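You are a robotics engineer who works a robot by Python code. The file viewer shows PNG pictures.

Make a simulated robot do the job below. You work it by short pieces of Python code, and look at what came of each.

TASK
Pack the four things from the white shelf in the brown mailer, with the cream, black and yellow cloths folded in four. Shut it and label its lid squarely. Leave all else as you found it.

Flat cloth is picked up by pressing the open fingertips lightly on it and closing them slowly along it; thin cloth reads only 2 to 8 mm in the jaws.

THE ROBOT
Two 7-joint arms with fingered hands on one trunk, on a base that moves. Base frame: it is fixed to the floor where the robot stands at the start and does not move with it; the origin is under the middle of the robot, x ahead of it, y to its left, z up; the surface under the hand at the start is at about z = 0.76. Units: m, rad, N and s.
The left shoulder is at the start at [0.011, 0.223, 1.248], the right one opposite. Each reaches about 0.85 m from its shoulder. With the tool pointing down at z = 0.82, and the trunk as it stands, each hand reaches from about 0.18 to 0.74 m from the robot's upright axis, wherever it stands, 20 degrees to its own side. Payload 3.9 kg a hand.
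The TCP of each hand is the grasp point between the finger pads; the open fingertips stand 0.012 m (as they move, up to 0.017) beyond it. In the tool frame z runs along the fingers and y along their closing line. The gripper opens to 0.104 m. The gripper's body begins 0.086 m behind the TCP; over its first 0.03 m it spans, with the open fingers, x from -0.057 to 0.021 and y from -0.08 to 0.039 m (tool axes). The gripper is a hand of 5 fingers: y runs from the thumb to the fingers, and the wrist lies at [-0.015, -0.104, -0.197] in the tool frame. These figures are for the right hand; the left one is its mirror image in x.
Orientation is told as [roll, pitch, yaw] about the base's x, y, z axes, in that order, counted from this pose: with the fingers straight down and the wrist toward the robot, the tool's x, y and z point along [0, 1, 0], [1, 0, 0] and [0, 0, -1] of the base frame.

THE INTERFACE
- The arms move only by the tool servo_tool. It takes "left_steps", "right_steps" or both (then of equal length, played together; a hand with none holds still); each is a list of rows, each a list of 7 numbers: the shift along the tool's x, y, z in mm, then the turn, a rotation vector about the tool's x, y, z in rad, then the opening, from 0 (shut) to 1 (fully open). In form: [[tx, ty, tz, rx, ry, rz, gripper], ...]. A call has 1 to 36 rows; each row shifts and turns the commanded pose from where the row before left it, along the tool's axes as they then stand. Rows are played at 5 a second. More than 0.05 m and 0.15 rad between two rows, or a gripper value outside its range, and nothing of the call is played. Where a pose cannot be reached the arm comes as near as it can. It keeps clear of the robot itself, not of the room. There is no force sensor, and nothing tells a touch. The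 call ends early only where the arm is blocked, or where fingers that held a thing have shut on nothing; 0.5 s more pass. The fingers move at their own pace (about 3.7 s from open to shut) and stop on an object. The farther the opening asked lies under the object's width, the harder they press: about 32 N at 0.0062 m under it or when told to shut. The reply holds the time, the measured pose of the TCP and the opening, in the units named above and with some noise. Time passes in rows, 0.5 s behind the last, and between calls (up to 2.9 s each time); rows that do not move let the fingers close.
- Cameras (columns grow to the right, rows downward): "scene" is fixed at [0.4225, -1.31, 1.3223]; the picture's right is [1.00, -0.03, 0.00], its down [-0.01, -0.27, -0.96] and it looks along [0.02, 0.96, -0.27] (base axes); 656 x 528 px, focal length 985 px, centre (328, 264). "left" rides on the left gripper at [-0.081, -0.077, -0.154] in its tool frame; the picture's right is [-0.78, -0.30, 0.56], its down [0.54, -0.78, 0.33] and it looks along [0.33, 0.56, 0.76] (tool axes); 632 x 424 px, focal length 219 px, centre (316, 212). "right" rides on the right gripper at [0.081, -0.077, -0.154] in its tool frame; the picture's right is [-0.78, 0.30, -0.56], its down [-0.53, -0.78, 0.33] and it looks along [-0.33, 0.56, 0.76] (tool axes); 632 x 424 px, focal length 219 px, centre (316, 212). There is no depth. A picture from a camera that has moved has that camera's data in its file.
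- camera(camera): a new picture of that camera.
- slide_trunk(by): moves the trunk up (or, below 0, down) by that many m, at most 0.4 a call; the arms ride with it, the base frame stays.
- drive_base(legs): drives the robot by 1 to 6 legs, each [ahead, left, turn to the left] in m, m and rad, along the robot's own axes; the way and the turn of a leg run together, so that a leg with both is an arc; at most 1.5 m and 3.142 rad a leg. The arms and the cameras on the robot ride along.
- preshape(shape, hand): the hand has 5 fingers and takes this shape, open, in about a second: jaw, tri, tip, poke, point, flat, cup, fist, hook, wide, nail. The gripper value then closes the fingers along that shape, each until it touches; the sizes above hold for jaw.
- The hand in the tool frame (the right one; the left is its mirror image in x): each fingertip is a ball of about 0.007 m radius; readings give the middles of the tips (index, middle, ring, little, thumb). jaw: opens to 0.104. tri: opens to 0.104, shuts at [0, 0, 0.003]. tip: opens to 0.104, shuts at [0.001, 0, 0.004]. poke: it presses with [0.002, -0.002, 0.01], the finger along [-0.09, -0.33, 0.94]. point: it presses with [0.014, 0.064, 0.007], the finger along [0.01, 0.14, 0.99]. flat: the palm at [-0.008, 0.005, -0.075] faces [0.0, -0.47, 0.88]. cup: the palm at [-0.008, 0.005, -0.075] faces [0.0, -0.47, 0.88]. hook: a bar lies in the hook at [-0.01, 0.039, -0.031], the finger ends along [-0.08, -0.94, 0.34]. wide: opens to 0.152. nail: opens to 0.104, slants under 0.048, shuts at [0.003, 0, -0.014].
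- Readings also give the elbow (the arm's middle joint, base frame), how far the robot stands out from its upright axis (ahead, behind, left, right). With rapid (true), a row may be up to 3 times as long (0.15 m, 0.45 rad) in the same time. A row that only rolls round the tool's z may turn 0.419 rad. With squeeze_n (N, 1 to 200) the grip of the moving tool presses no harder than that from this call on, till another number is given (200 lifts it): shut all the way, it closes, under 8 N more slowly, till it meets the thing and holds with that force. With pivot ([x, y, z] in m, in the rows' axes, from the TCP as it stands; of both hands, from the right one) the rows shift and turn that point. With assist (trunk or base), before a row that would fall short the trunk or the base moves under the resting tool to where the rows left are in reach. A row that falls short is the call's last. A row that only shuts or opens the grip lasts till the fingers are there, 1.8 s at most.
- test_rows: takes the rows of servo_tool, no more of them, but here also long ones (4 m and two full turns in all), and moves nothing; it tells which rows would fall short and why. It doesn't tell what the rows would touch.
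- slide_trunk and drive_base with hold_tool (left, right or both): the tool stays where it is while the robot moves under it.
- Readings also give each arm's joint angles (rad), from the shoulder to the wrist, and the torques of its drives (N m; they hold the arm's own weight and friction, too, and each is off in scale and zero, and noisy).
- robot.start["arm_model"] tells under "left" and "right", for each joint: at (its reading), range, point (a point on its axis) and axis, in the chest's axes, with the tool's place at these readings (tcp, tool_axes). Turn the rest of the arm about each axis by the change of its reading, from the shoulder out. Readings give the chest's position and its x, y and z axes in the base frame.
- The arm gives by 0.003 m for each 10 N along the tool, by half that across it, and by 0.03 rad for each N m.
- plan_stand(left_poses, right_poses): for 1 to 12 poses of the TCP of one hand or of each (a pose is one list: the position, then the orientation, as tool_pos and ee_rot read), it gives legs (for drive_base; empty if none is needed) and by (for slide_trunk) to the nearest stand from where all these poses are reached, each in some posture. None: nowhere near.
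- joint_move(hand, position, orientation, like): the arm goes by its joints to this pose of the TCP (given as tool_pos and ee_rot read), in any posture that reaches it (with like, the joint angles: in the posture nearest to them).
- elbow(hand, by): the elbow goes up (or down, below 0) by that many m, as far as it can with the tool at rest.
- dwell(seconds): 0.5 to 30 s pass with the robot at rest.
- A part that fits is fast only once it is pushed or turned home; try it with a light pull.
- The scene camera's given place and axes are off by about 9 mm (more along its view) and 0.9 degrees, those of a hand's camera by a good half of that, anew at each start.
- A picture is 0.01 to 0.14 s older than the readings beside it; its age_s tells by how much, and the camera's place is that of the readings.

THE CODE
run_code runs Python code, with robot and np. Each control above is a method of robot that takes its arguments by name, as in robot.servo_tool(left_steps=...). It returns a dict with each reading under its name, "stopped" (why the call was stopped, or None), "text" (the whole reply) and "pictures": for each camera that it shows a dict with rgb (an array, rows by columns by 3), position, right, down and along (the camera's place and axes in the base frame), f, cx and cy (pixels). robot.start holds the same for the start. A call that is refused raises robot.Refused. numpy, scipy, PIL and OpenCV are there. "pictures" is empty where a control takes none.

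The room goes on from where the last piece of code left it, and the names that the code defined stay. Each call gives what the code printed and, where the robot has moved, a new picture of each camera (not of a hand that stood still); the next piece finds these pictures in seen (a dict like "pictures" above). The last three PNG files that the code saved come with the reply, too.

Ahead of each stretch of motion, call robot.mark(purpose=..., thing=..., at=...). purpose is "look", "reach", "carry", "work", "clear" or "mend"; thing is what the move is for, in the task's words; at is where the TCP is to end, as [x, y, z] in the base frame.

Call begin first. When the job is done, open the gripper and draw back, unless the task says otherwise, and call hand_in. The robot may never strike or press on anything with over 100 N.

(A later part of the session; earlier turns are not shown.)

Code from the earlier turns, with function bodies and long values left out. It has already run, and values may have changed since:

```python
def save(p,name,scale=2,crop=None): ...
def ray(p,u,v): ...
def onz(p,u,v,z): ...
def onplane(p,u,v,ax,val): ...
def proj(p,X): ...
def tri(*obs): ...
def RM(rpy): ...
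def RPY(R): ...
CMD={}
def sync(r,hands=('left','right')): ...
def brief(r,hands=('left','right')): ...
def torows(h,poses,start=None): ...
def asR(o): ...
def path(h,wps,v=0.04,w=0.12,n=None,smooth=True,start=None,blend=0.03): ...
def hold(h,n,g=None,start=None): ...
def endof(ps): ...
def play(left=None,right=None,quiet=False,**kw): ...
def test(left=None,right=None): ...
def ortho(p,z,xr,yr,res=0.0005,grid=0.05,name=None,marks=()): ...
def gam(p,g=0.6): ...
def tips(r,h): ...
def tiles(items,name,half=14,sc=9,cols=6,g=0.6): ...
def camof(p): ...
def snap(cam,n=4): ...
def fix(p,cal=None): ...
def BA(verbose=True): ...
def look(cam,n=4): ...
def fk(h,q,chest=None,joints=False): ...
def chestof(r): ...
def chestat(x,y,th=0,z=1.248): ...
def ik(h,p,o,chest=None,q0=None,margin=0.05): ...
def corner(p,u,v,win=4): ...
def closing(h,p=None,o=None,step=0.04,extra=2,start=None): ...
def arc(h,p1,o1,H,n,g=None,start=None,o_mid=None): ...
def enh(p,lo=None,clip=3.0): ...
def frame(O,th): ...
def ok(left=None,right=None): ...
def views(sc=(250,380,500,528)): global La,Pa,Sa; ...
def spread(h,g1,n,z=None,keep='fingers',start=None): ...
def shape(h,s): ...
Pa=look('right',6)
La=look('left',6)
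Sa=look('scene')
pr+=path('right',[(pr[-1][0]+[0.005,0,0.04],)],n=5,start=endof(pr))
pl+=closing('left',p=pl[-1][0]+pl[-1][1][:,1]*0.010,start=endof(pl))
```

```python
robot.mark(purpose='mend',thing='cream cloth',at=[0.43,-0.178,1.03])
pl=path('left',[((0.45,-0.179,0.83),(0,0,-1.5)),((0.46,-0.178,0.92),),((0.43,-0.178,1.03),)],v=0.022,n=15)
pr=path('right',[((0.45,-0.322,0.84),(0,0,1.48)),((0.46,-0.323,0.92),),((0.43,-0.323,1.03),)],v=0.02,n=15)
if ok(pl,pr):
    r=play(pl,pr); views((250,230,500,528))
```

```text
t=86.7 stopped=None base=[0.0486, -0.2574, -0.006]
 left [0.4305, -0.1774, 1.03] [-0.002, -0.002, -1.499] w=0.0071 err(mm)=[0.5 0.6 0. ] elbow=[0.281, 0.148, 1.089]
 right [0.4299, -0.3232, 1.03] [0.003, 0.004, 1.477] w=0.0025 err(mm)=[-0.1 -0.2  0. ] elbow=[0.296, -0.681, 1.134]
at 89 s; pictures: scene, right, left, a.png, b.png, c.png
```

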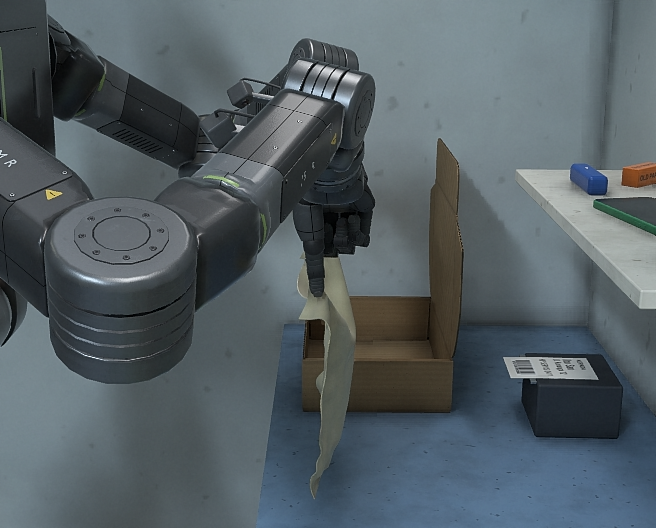

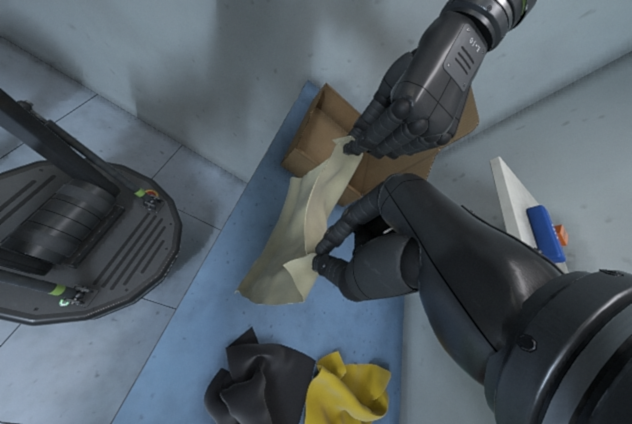

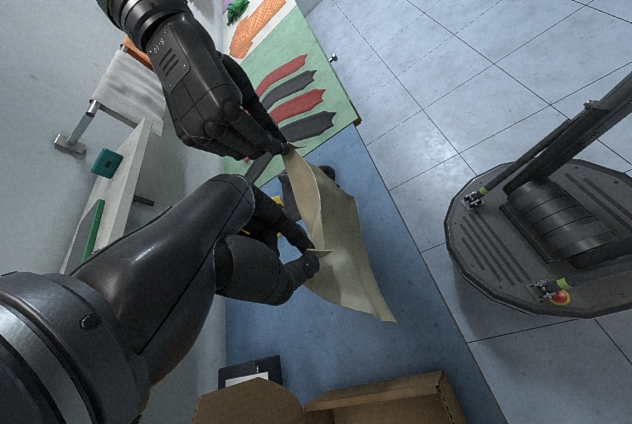

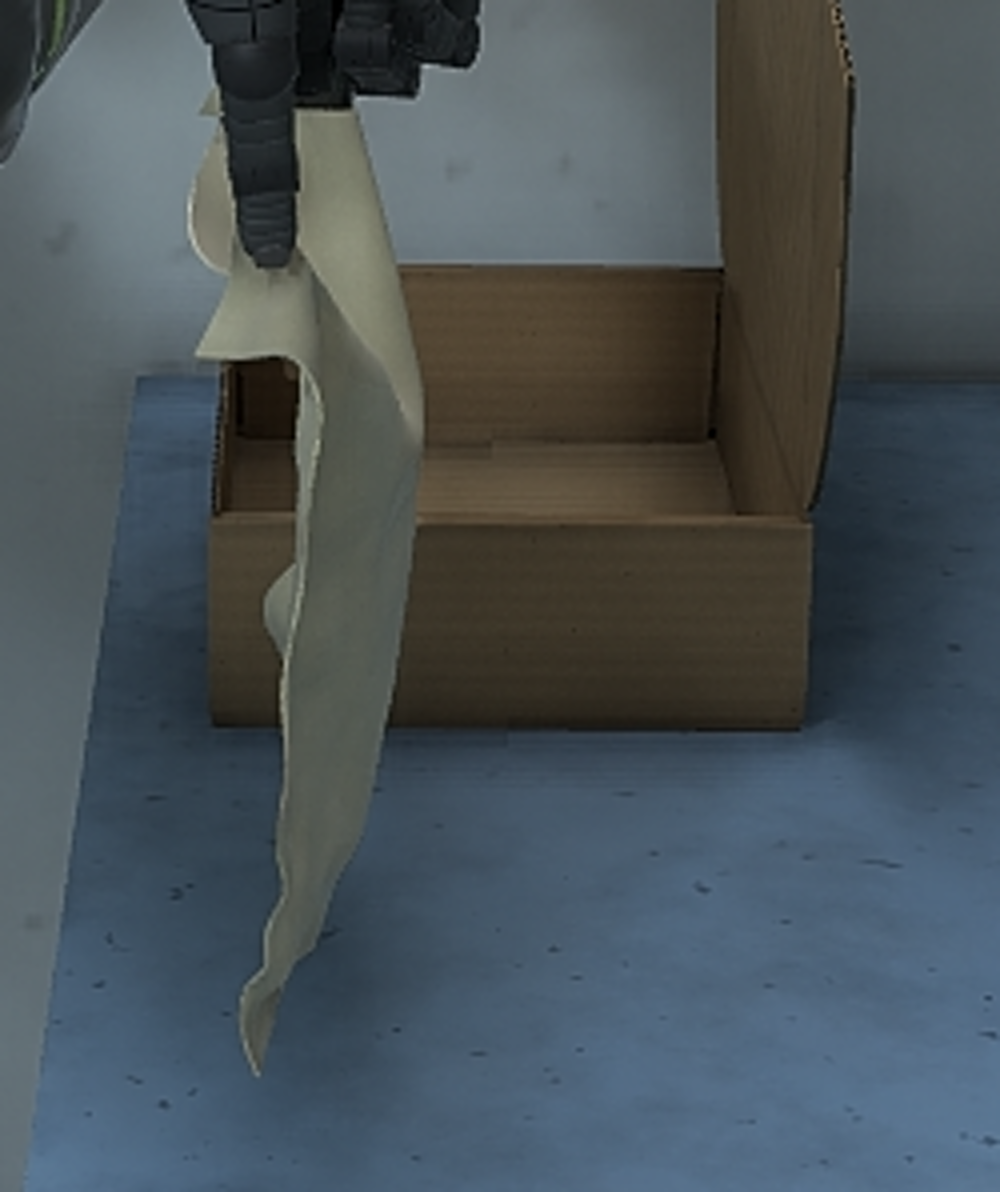

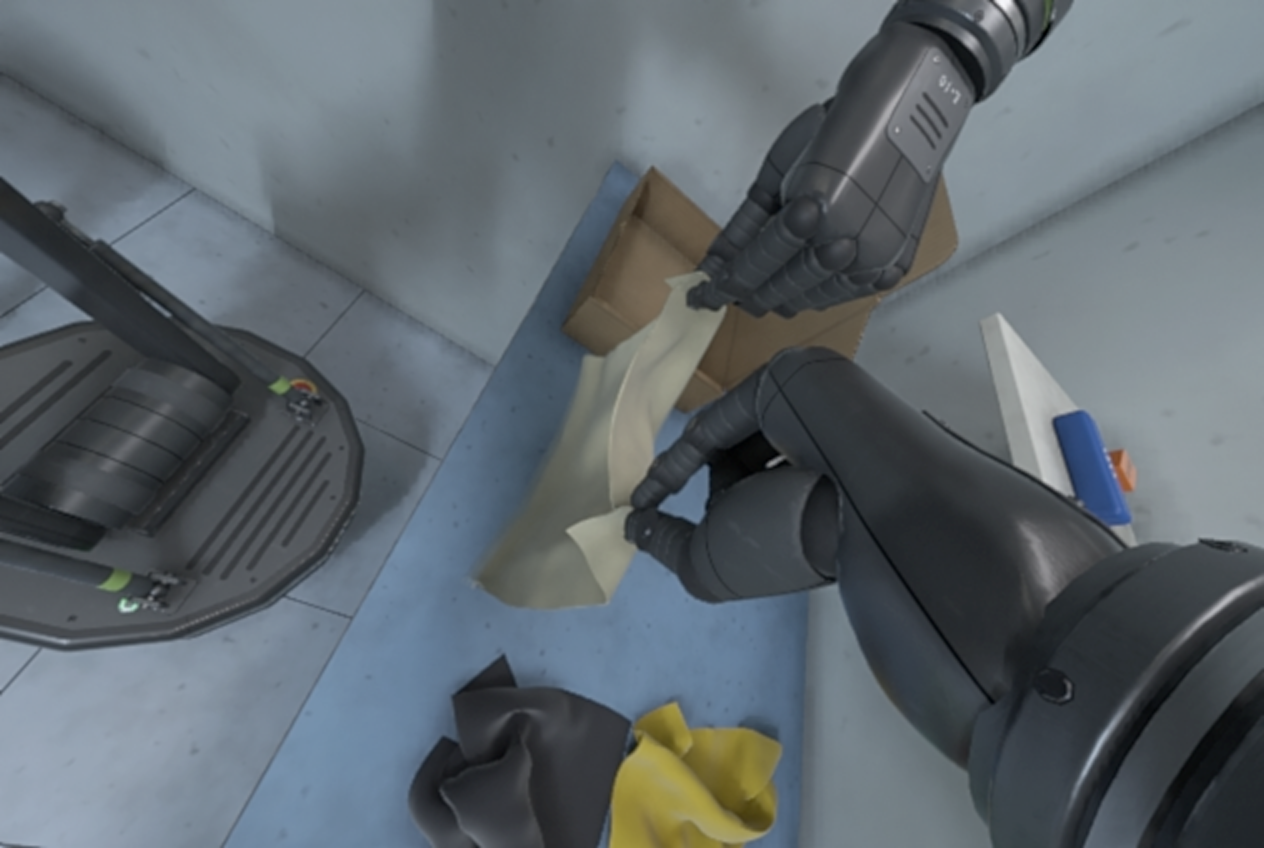

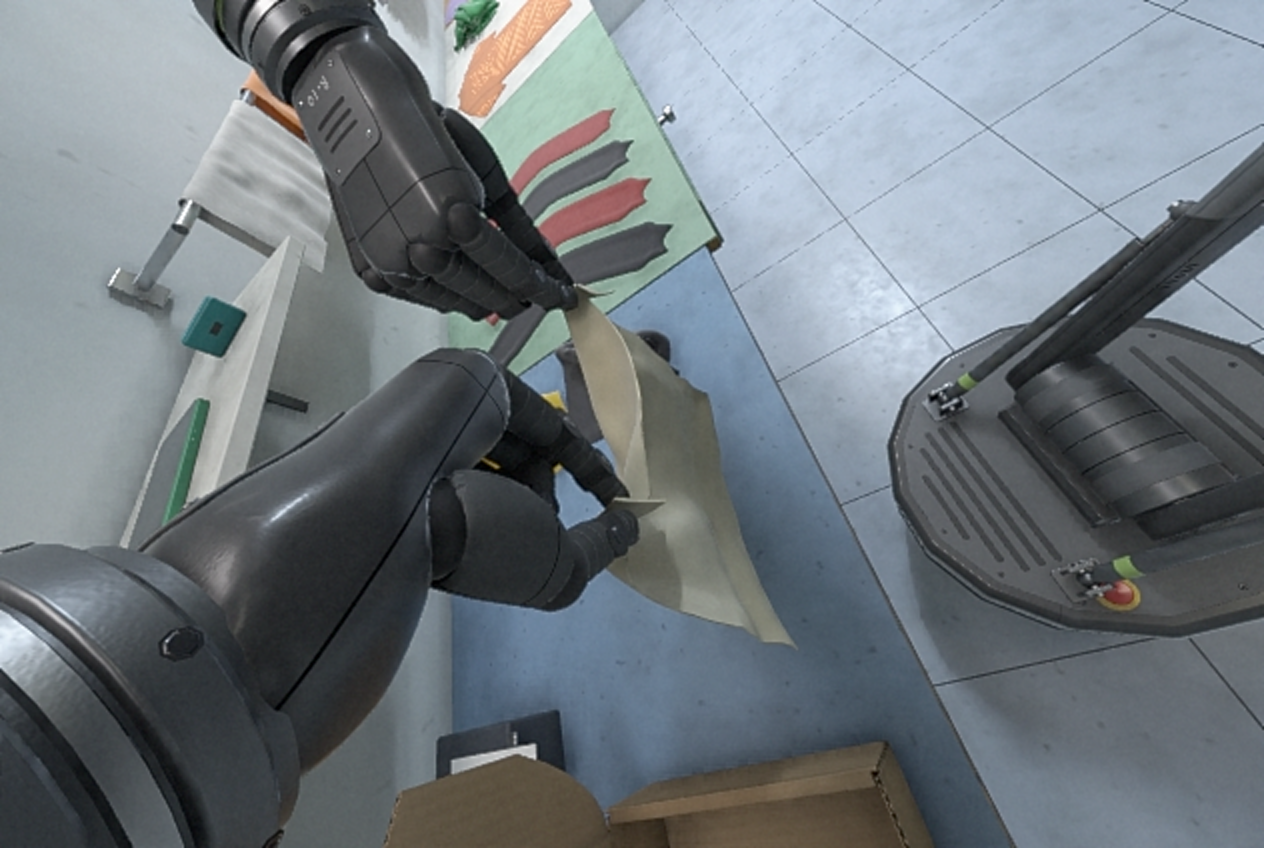

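```python
print('bottom R',tri((Sa,314.5,499),(Pa,236,292)),'bottom L',tri((La,398,324),(Pa,292,177)))
robot.mark(purpose='work',thing='cream cloth',at=[0.535,-0.178,0.885])
def both(wps,yl,yr,**k):
    return path('left',[((x,yl,z),) for x,z in wps],**k),path('right',[((x,yr,z),) for x,z in wps],**k)
pl,pr=both([(0.392,1.018),(0.41,0.998),(0.535,0.885)],-0.176,-0.323,v=0.014,n=17,blend=0.01)
if ok(pl,pr):
    r=play(pl,pr); views((250,300,500,528))
```

```text
bottom R (array([ 0.4276, -0.3456,  0.7936]), [array([-0.1,  0. ]), array([0.1, 0. ])]) bottom L (array([ 0.433 , -0.1111,  0.8323]), [array([ 0.6, -0.2]), array([0.4, 0.2])])
t=92.7 stopped=None base=[0.0486, -0.2574, -0.006]
 left [0.5358, -0.1757, 0.8847] [-0.002, -0.002, -1.499] w=0.0071 err(mm)=[ 0.8  0.3 -0.3] elbow=[0.29, 0.096, 1.054]
 right [0.5344, -0.3232, 0.8853] [-0.002, 0.004, 1.478] w=0.0025 err(mm)=[-0.6 -0.2  0.3] elbow=[0.306, -0.624, 1.083]
at 93 s; pictures: scene, right, left, a.png, b.png, c.png
```

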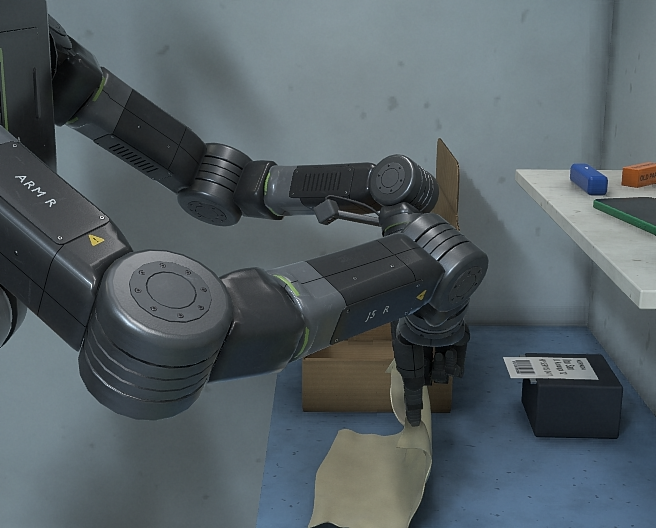

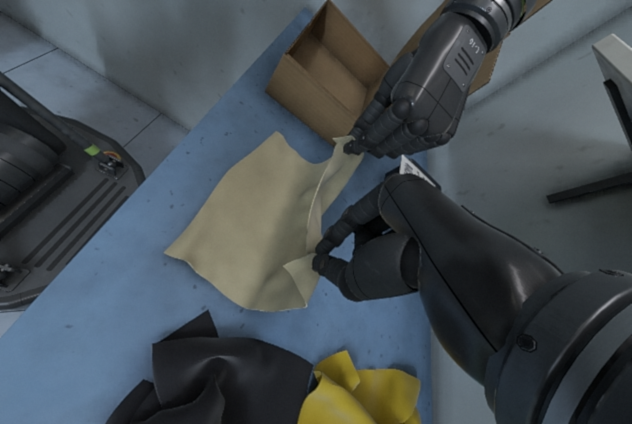

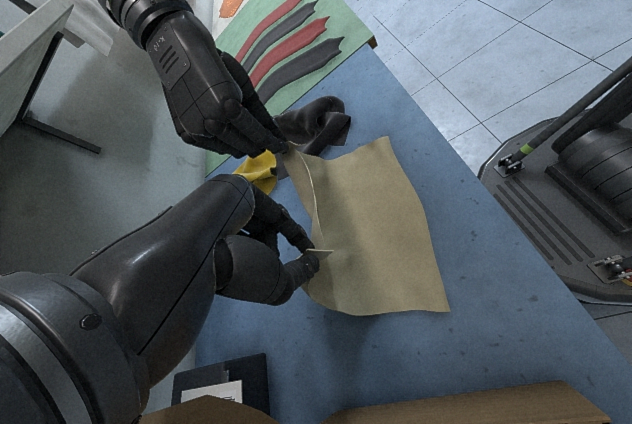

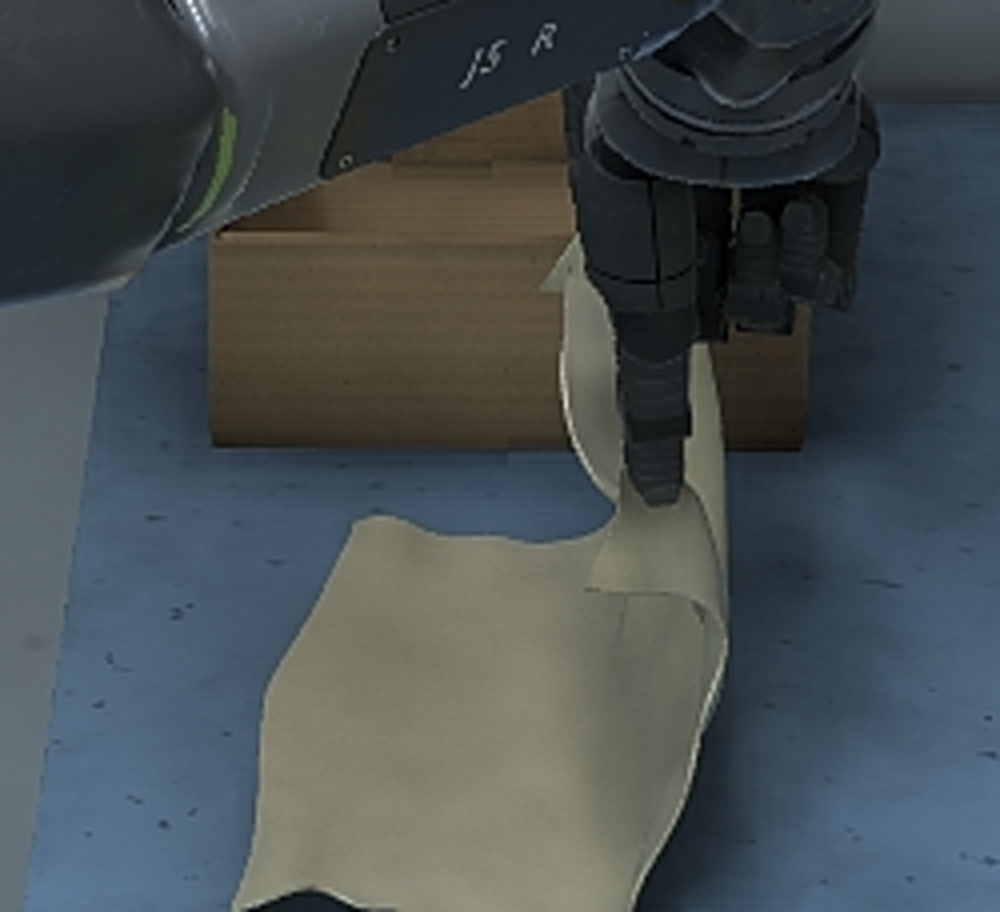

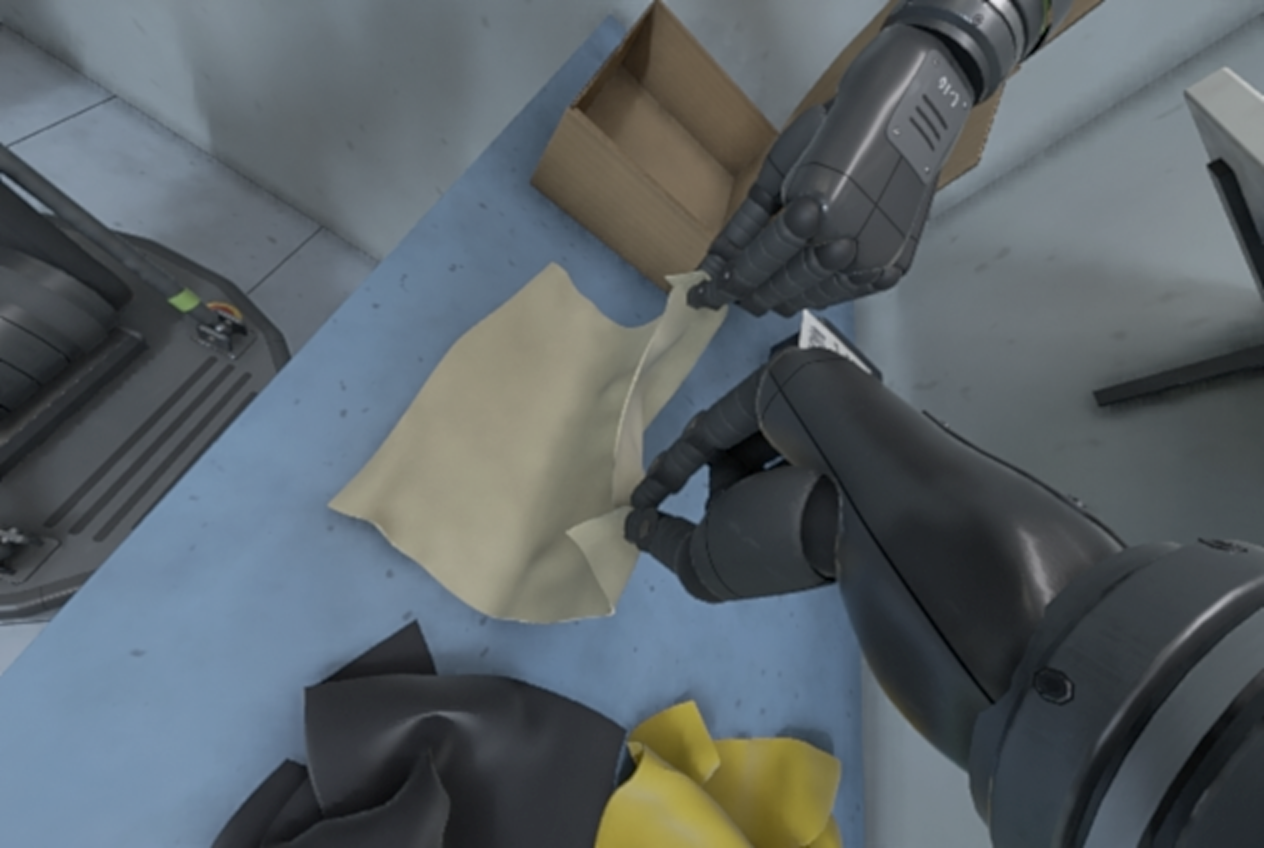

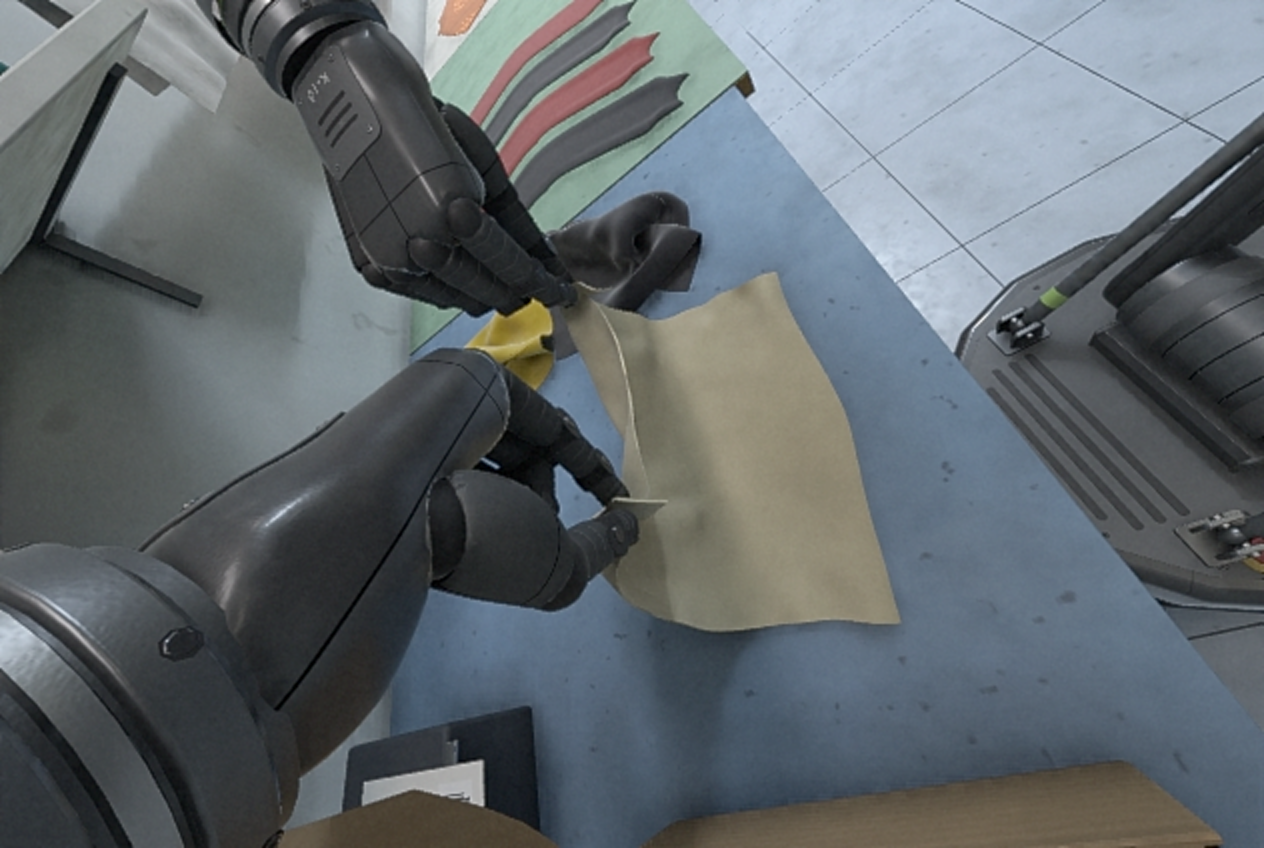

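```python
print('R',tri((Pa,164.5,253),(La,388,136)),'L',tri((La,450.5,312),(Pa,277,131)))
ortho(Pa,0.762,(0.36,0.60),(-0.42,-0.08),0.0003,name='a.png',grid=0.02)
ortho(La,0.762,(0.36,0.60),(-0.42,-0.08),0.0003,name='b.png',grid=0.02)
```

```text
R (array([ 0.4216, -0.3475,  0.7606]), [array([0.5, 0.2]), array([ 0.3, -0.2])]) L (array([ 0.4634, -0.1043,  0.7609]), [array([ 0.3, -0.1]), array([0.1, 0.1])])
at 93 s; pictures: a.png, b.png
```

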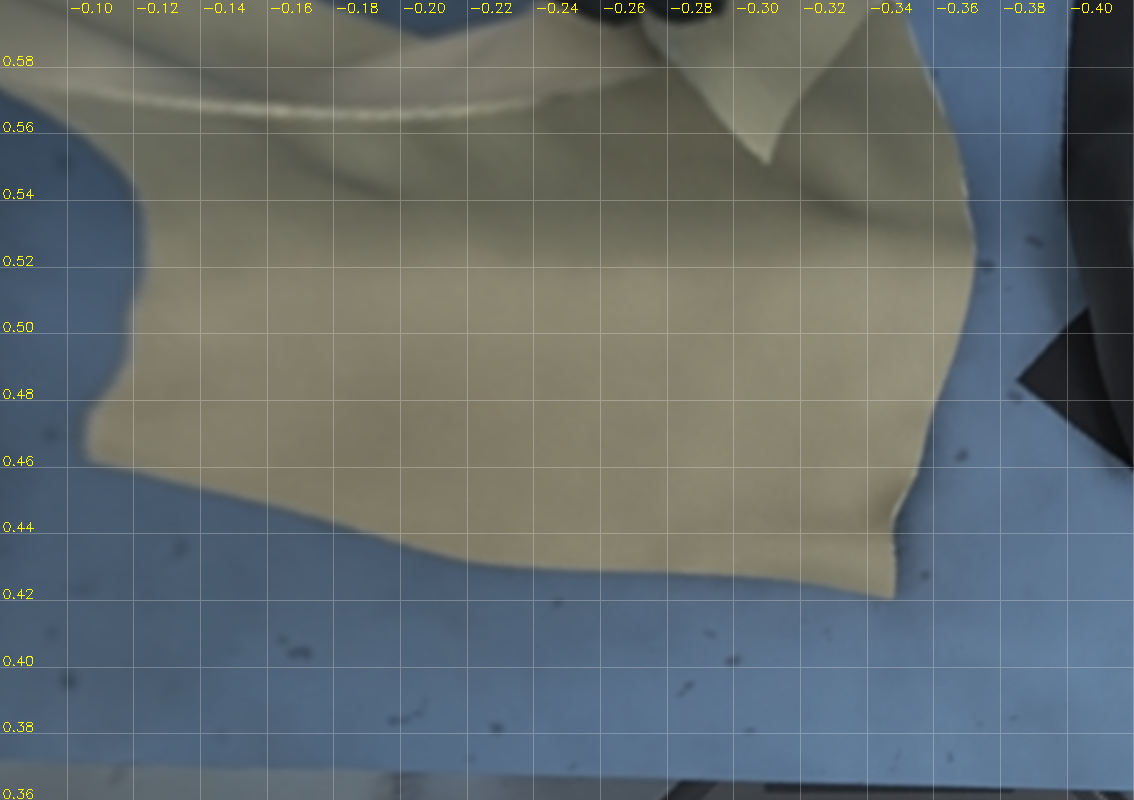

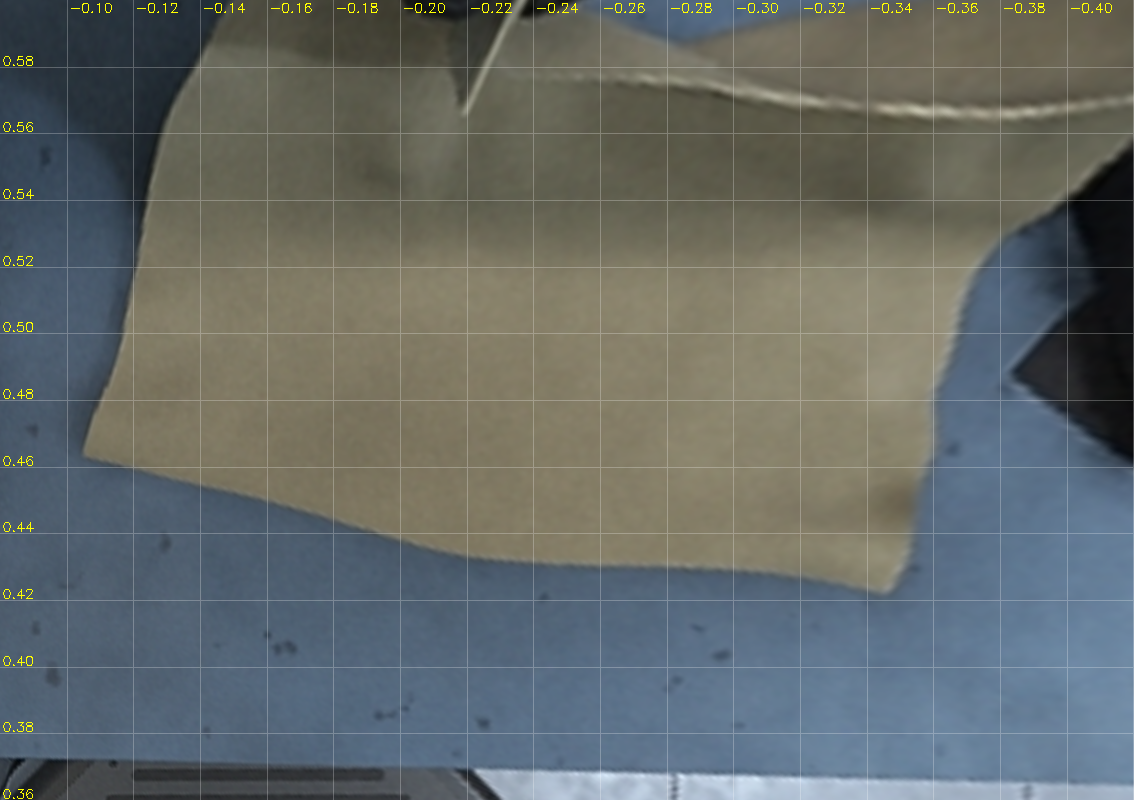

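```python
robot.mark(purpose='work',thing='cream cloth',at=[0.467,-0.16,0.778])
pl=path('left',[((0.557,-0.172,0.868),(0,0,-1.6)),((0.503,-0.165,0.835),),((0.476,-0.161,0.80),),((0.467,-0.160,0.779),(0,0,-1.68))],v=0.012,n=16,blend=0.012)
pr=path('right',[((0.539,-0.317,0.868),(0,0,1.45)),((0.482,-0.308,0.835),),((0.455,-0.304,0.80),),((0.446,-0.303,0.779),(0,0,1.42))],v=0.012,n=16,blend=0.012)
if ok(pl,pr):
    r=play(pl,pr); views((250,380,500,528))
```

```text
t=97.0 stopped=None base=[0.0486, -0.2574, -0.006]
 left [0.4678, -0.16, 0.7793] [0.0, -0.003, -1.677] w=0.0071 err(mm)=[0.8 0.  0.3] elbow=[0.241, 0.108, 1.015]
 right [0.4454, -0.3033, 0.7789] [0.002, 0.004, 1.424] w=0.0025 err(mm)=[-0.6 -0.3 -0.1] elbow=[0.254, -0.637, 1.033]
at 97 s; pictures: scene, right, left, a.png, b.png, c.png
```

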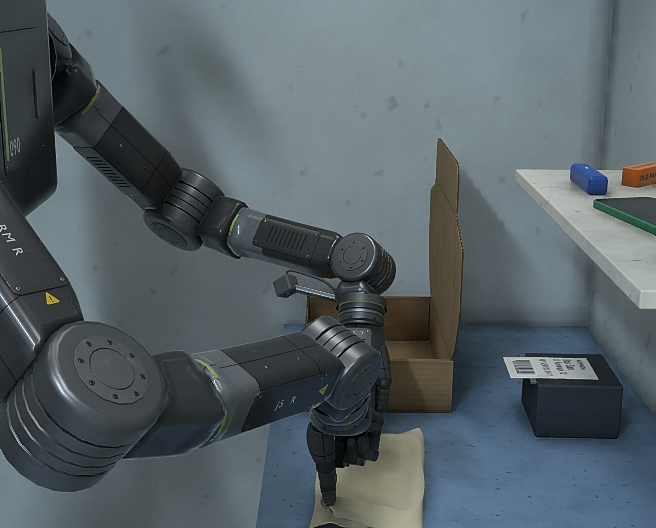

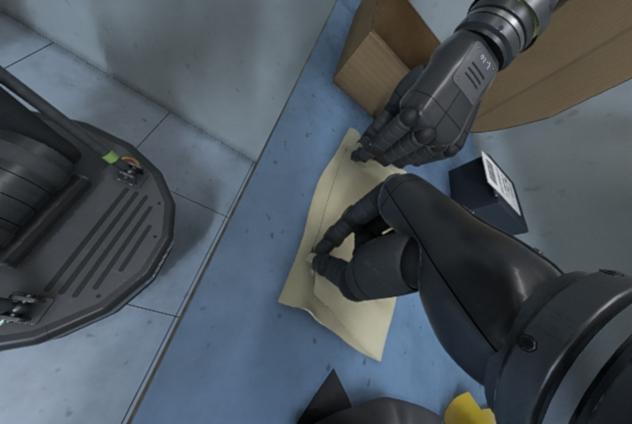

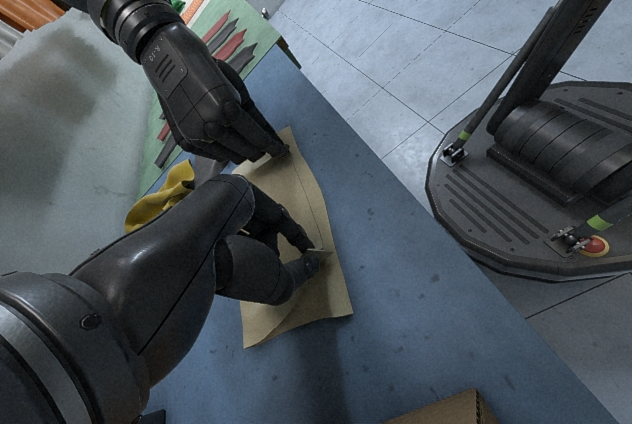

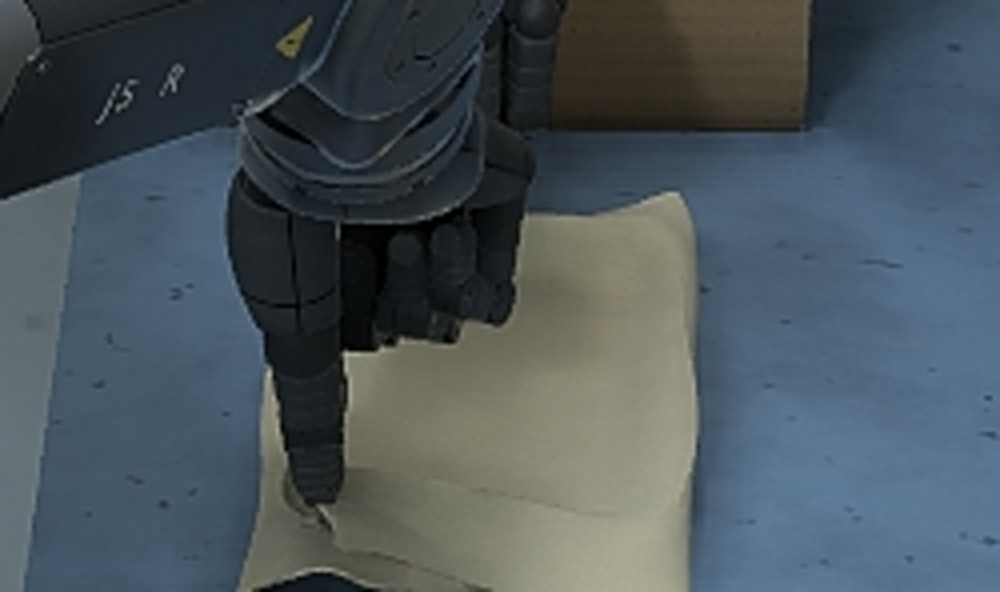

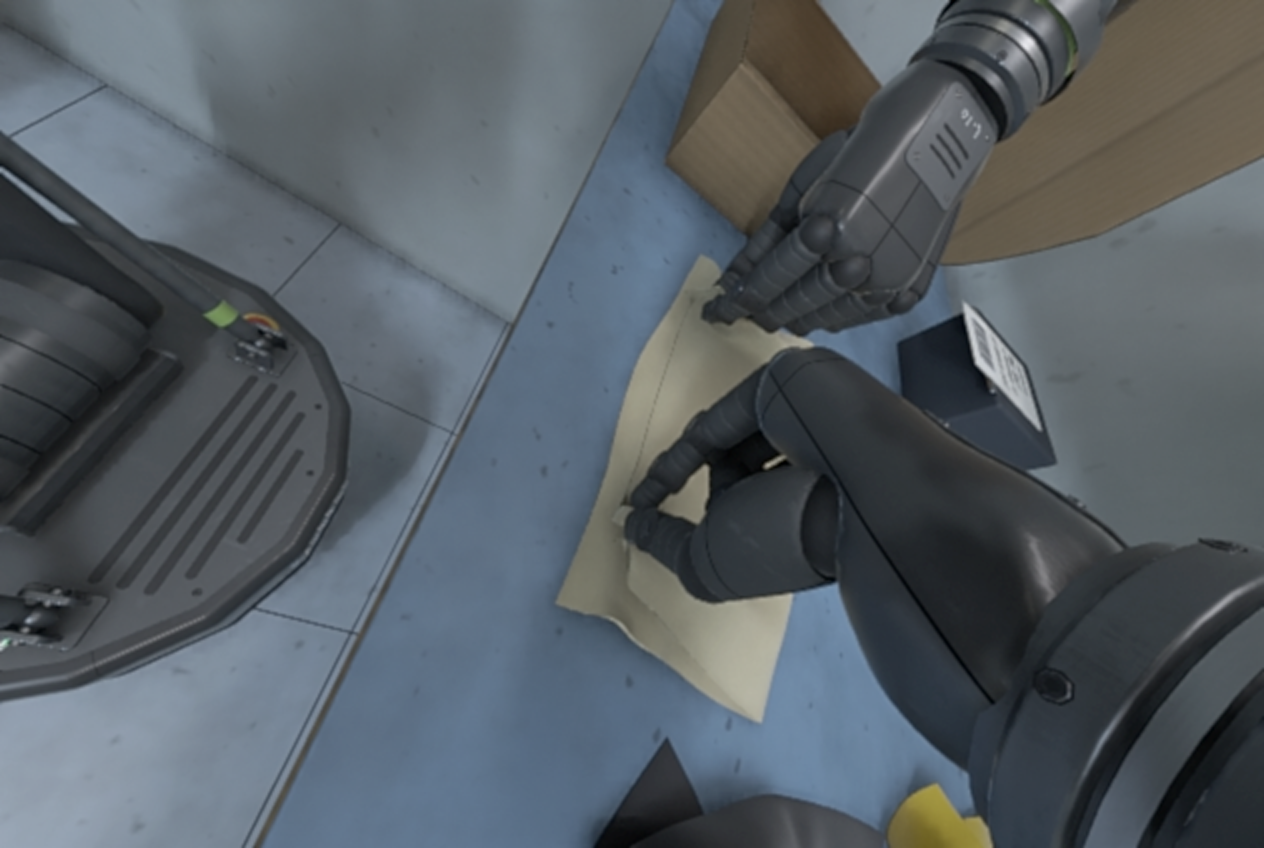

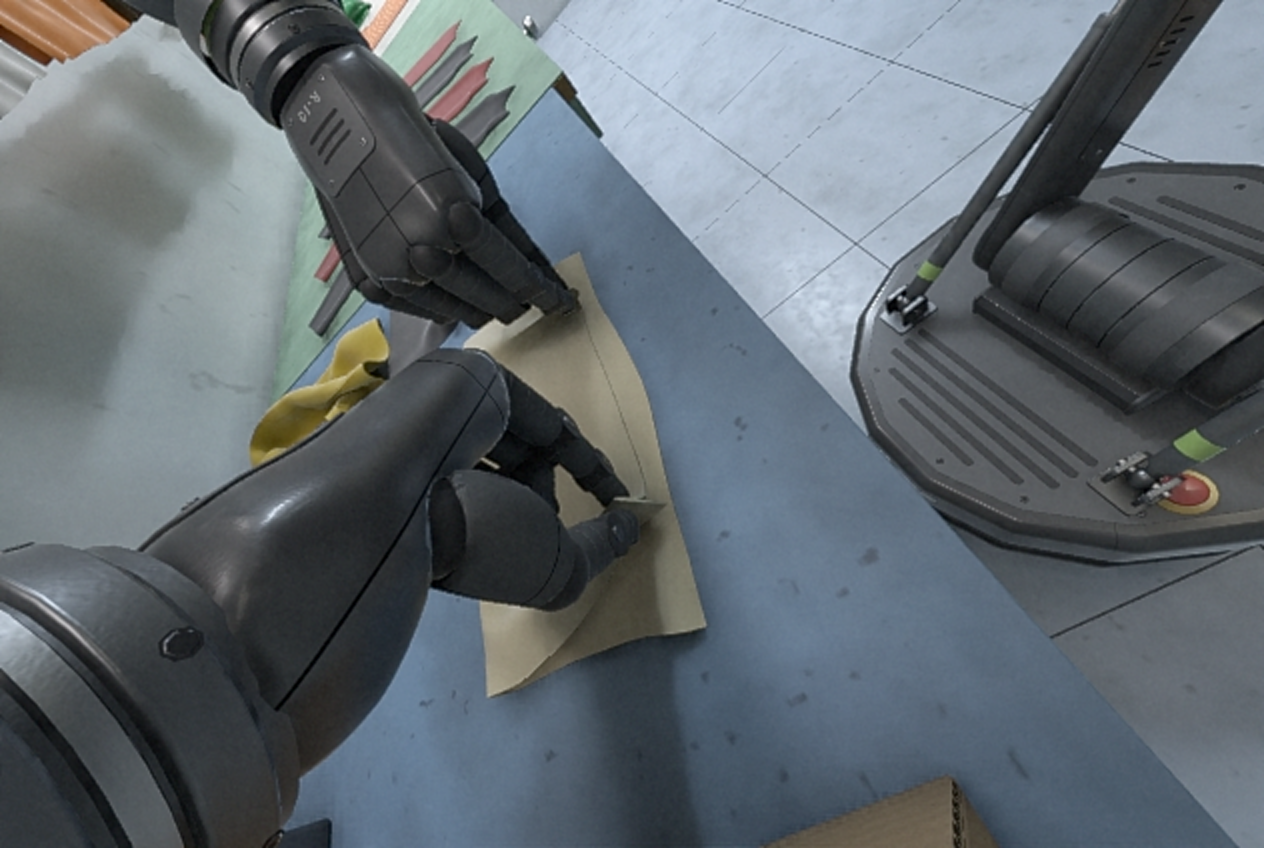

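```python
print('before',tri((Pa,278,302),(La,290.5,126))[0],tri((La,353,314),(Pa,350,127.5))[0])
pl=path('left',[(CMD['left']['p']+[-0.008,0.002,0.008],),(CMD['left']['p']+[-0.015,0.003,-0.002],)],n=5,blend=0)
pr=path('right',[(CMD['right']['p']+[-0.008,0,0.008],),(CMD['right']['p']+[-0.015,0,-0.002],)],n=5,blend=0)
r=play(pl,pr)
Pa=look('right');La=look('left');Sa=look('scene')
ortho(enh(Pa),0.763,(0.38,0.60),(-0.40,-0.08),0.0003,name='a.png',grid=0.02)
ortho(enh(La),0.763,(0.38,0.60),(-0.40,-0.08),0.0003,name='b.png',grid=0.02)
```

```text
before [ 0.423  -0.3479  0.7606] [ 0.4614 -0.1032  0.7593]
t=98.3 stopped=None base=[0.0486, -0.2574, -0.006]
 left [0.4523, -0.1565, 0.7777] [0.0, -0.003, -1.677] w=0.0071 err(mm)=[0.3 0.5 0.7] elbow=[0.23, 0.118, 1.012]
 right [0.4297, -0.3031, 0.7773] [0.002, 0.004, 1.424] w=0.0025 err(mm)=[-1.3 -0.1  0.3] elbow=[0.246, -0.643, 1.03]
at 98 s; pictures: scene, right, left, a.png, b.png
```

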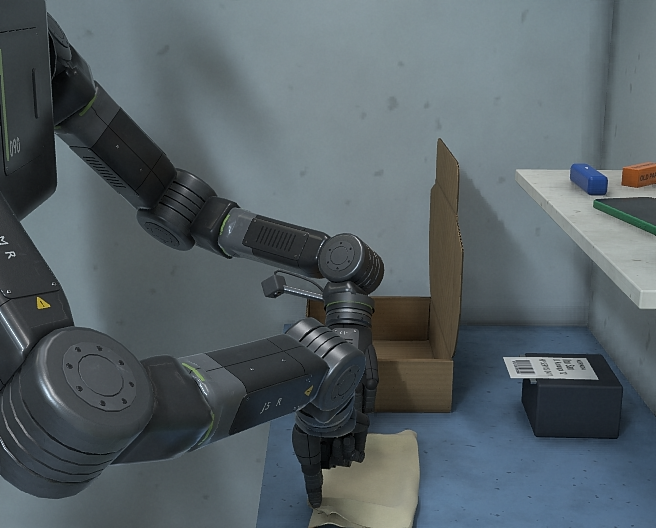

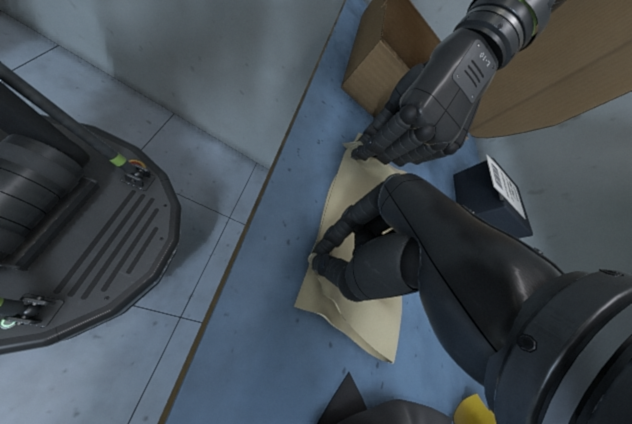

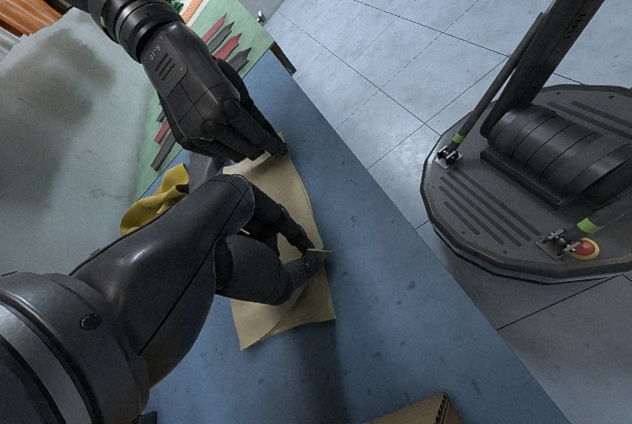

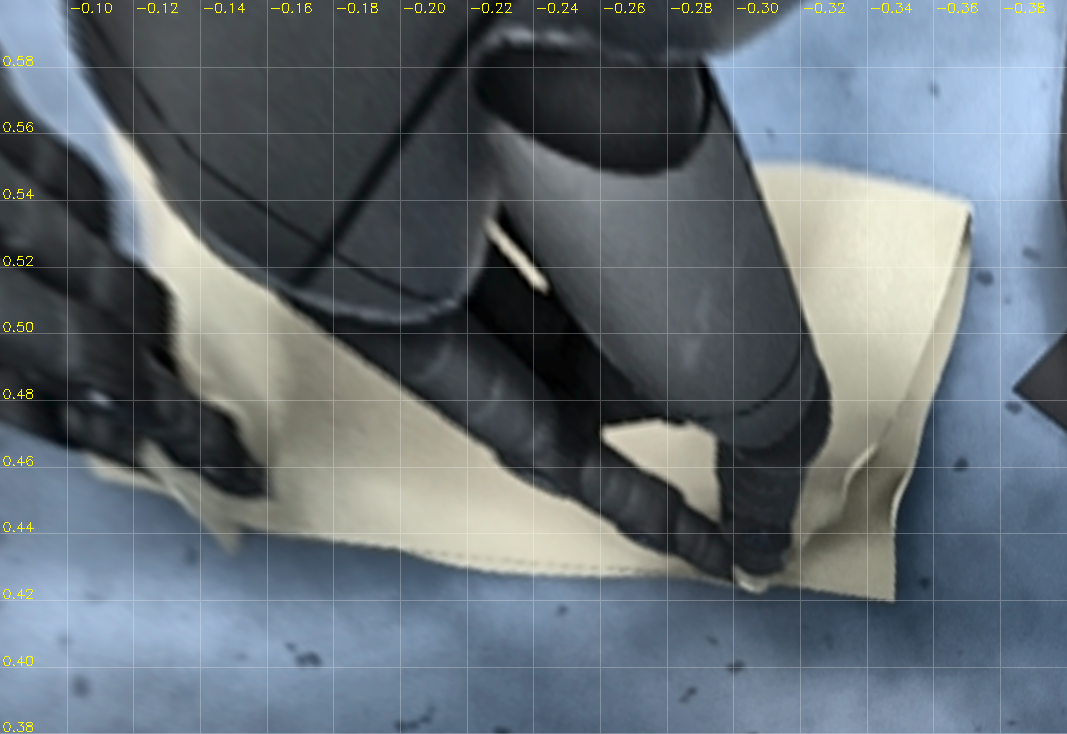

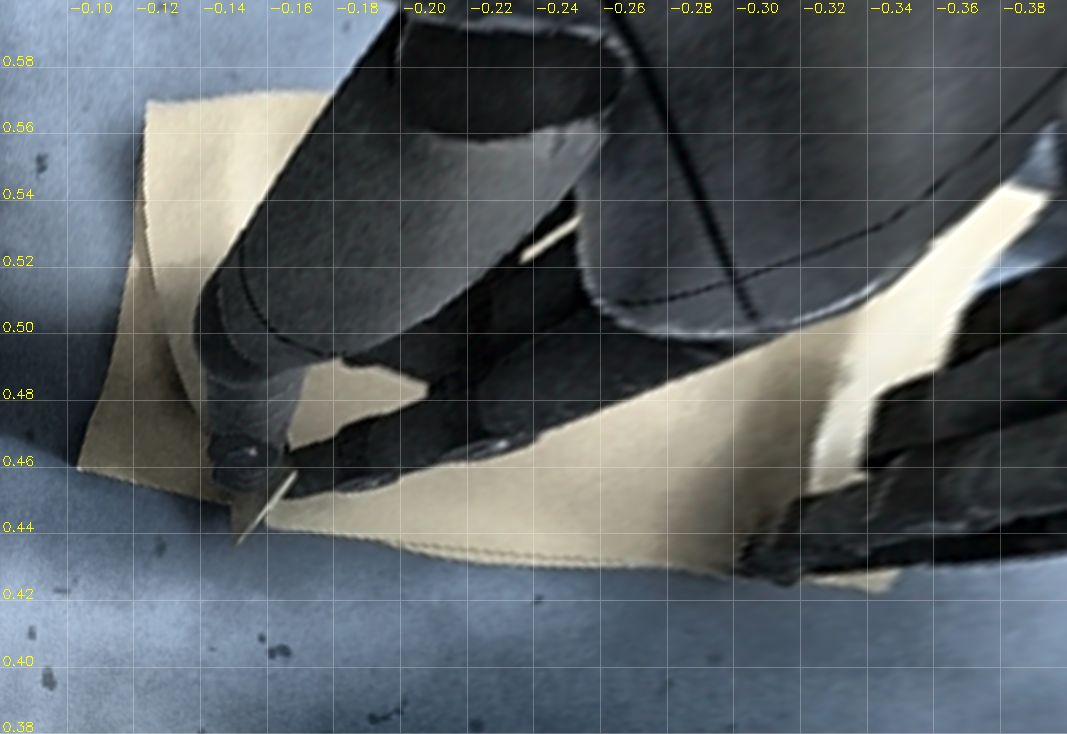

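```python
print('wall',onz(Pa,10,69,0),onz(Pa,265,166,0))
robot.mark(purpose='clear',thing='cream cloth',at=[0.48,-0.20,0.85])
pl=spread('left',0.5,9,0.7785); pr=spread('right',0.45,9,0.7785)
pl+=path('left',[(pl[-1][0]+[0,0.008,0.03],None,0.6),((0.49,-0.20,0.85),None,0.9)],start=endof(pl),n=8)
pr+=path('right',[(pr[-1][0]+[0,-0.008,0.035],None,0.55),((0.46,-0.43,0.90),(0,0,1.0),0.8)],start=endof(pr),n=8)
if ok(pl,pr):
    r=play(pl,pr)
    shape('left','jaw')
    Pa=look('right',6);La=look('left',6);Sa=look('scene')
    ortho(enh(Pa),0.763,(0.38,0.62),(-0.40,-0.08),0.0003,name='a.png',grid=0.02)
    ortho(enh(La),0.763,(0.38,0.62),(-0.40,-0.08),0.0003,name='b.png',grid=0.02)
    save(Sa,'c.png',4,(250,380,500,528))
```

```text
wall [-0.3693  0.1737  0.    ] [0.4742 0.3405 0.    ]
t=102.8 stopped=None base=[0.0486, -0.2574, -0.006]
 left [0.4905, -0.1995, 0.8506] [0.0, -0.003, -1.677] w=0.0935 err(mm)=[0.5 0.5 0.6] elbow=[0.277, 0.091, 1.036]
 right [0.4592, -0.431, 0.9004] [0.004, -0.002, 1.002] w=0.0861 err(mm)=[-0.8 -1.   0.4] elbow=[0.202, -0.742, 1.108]
left jaw None 0.0949 [[-0.0058, 0.0581, 0.003], [0.0106, 0.056, 0.0036], [0.0269, 0.0516, 0.0015], [0.0446, 0.047, -0.0142], [-0.0001, -0.059, 0.0014]]
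at 112 s; pictures: scene, right, left, a.png, b.png, c.png
```

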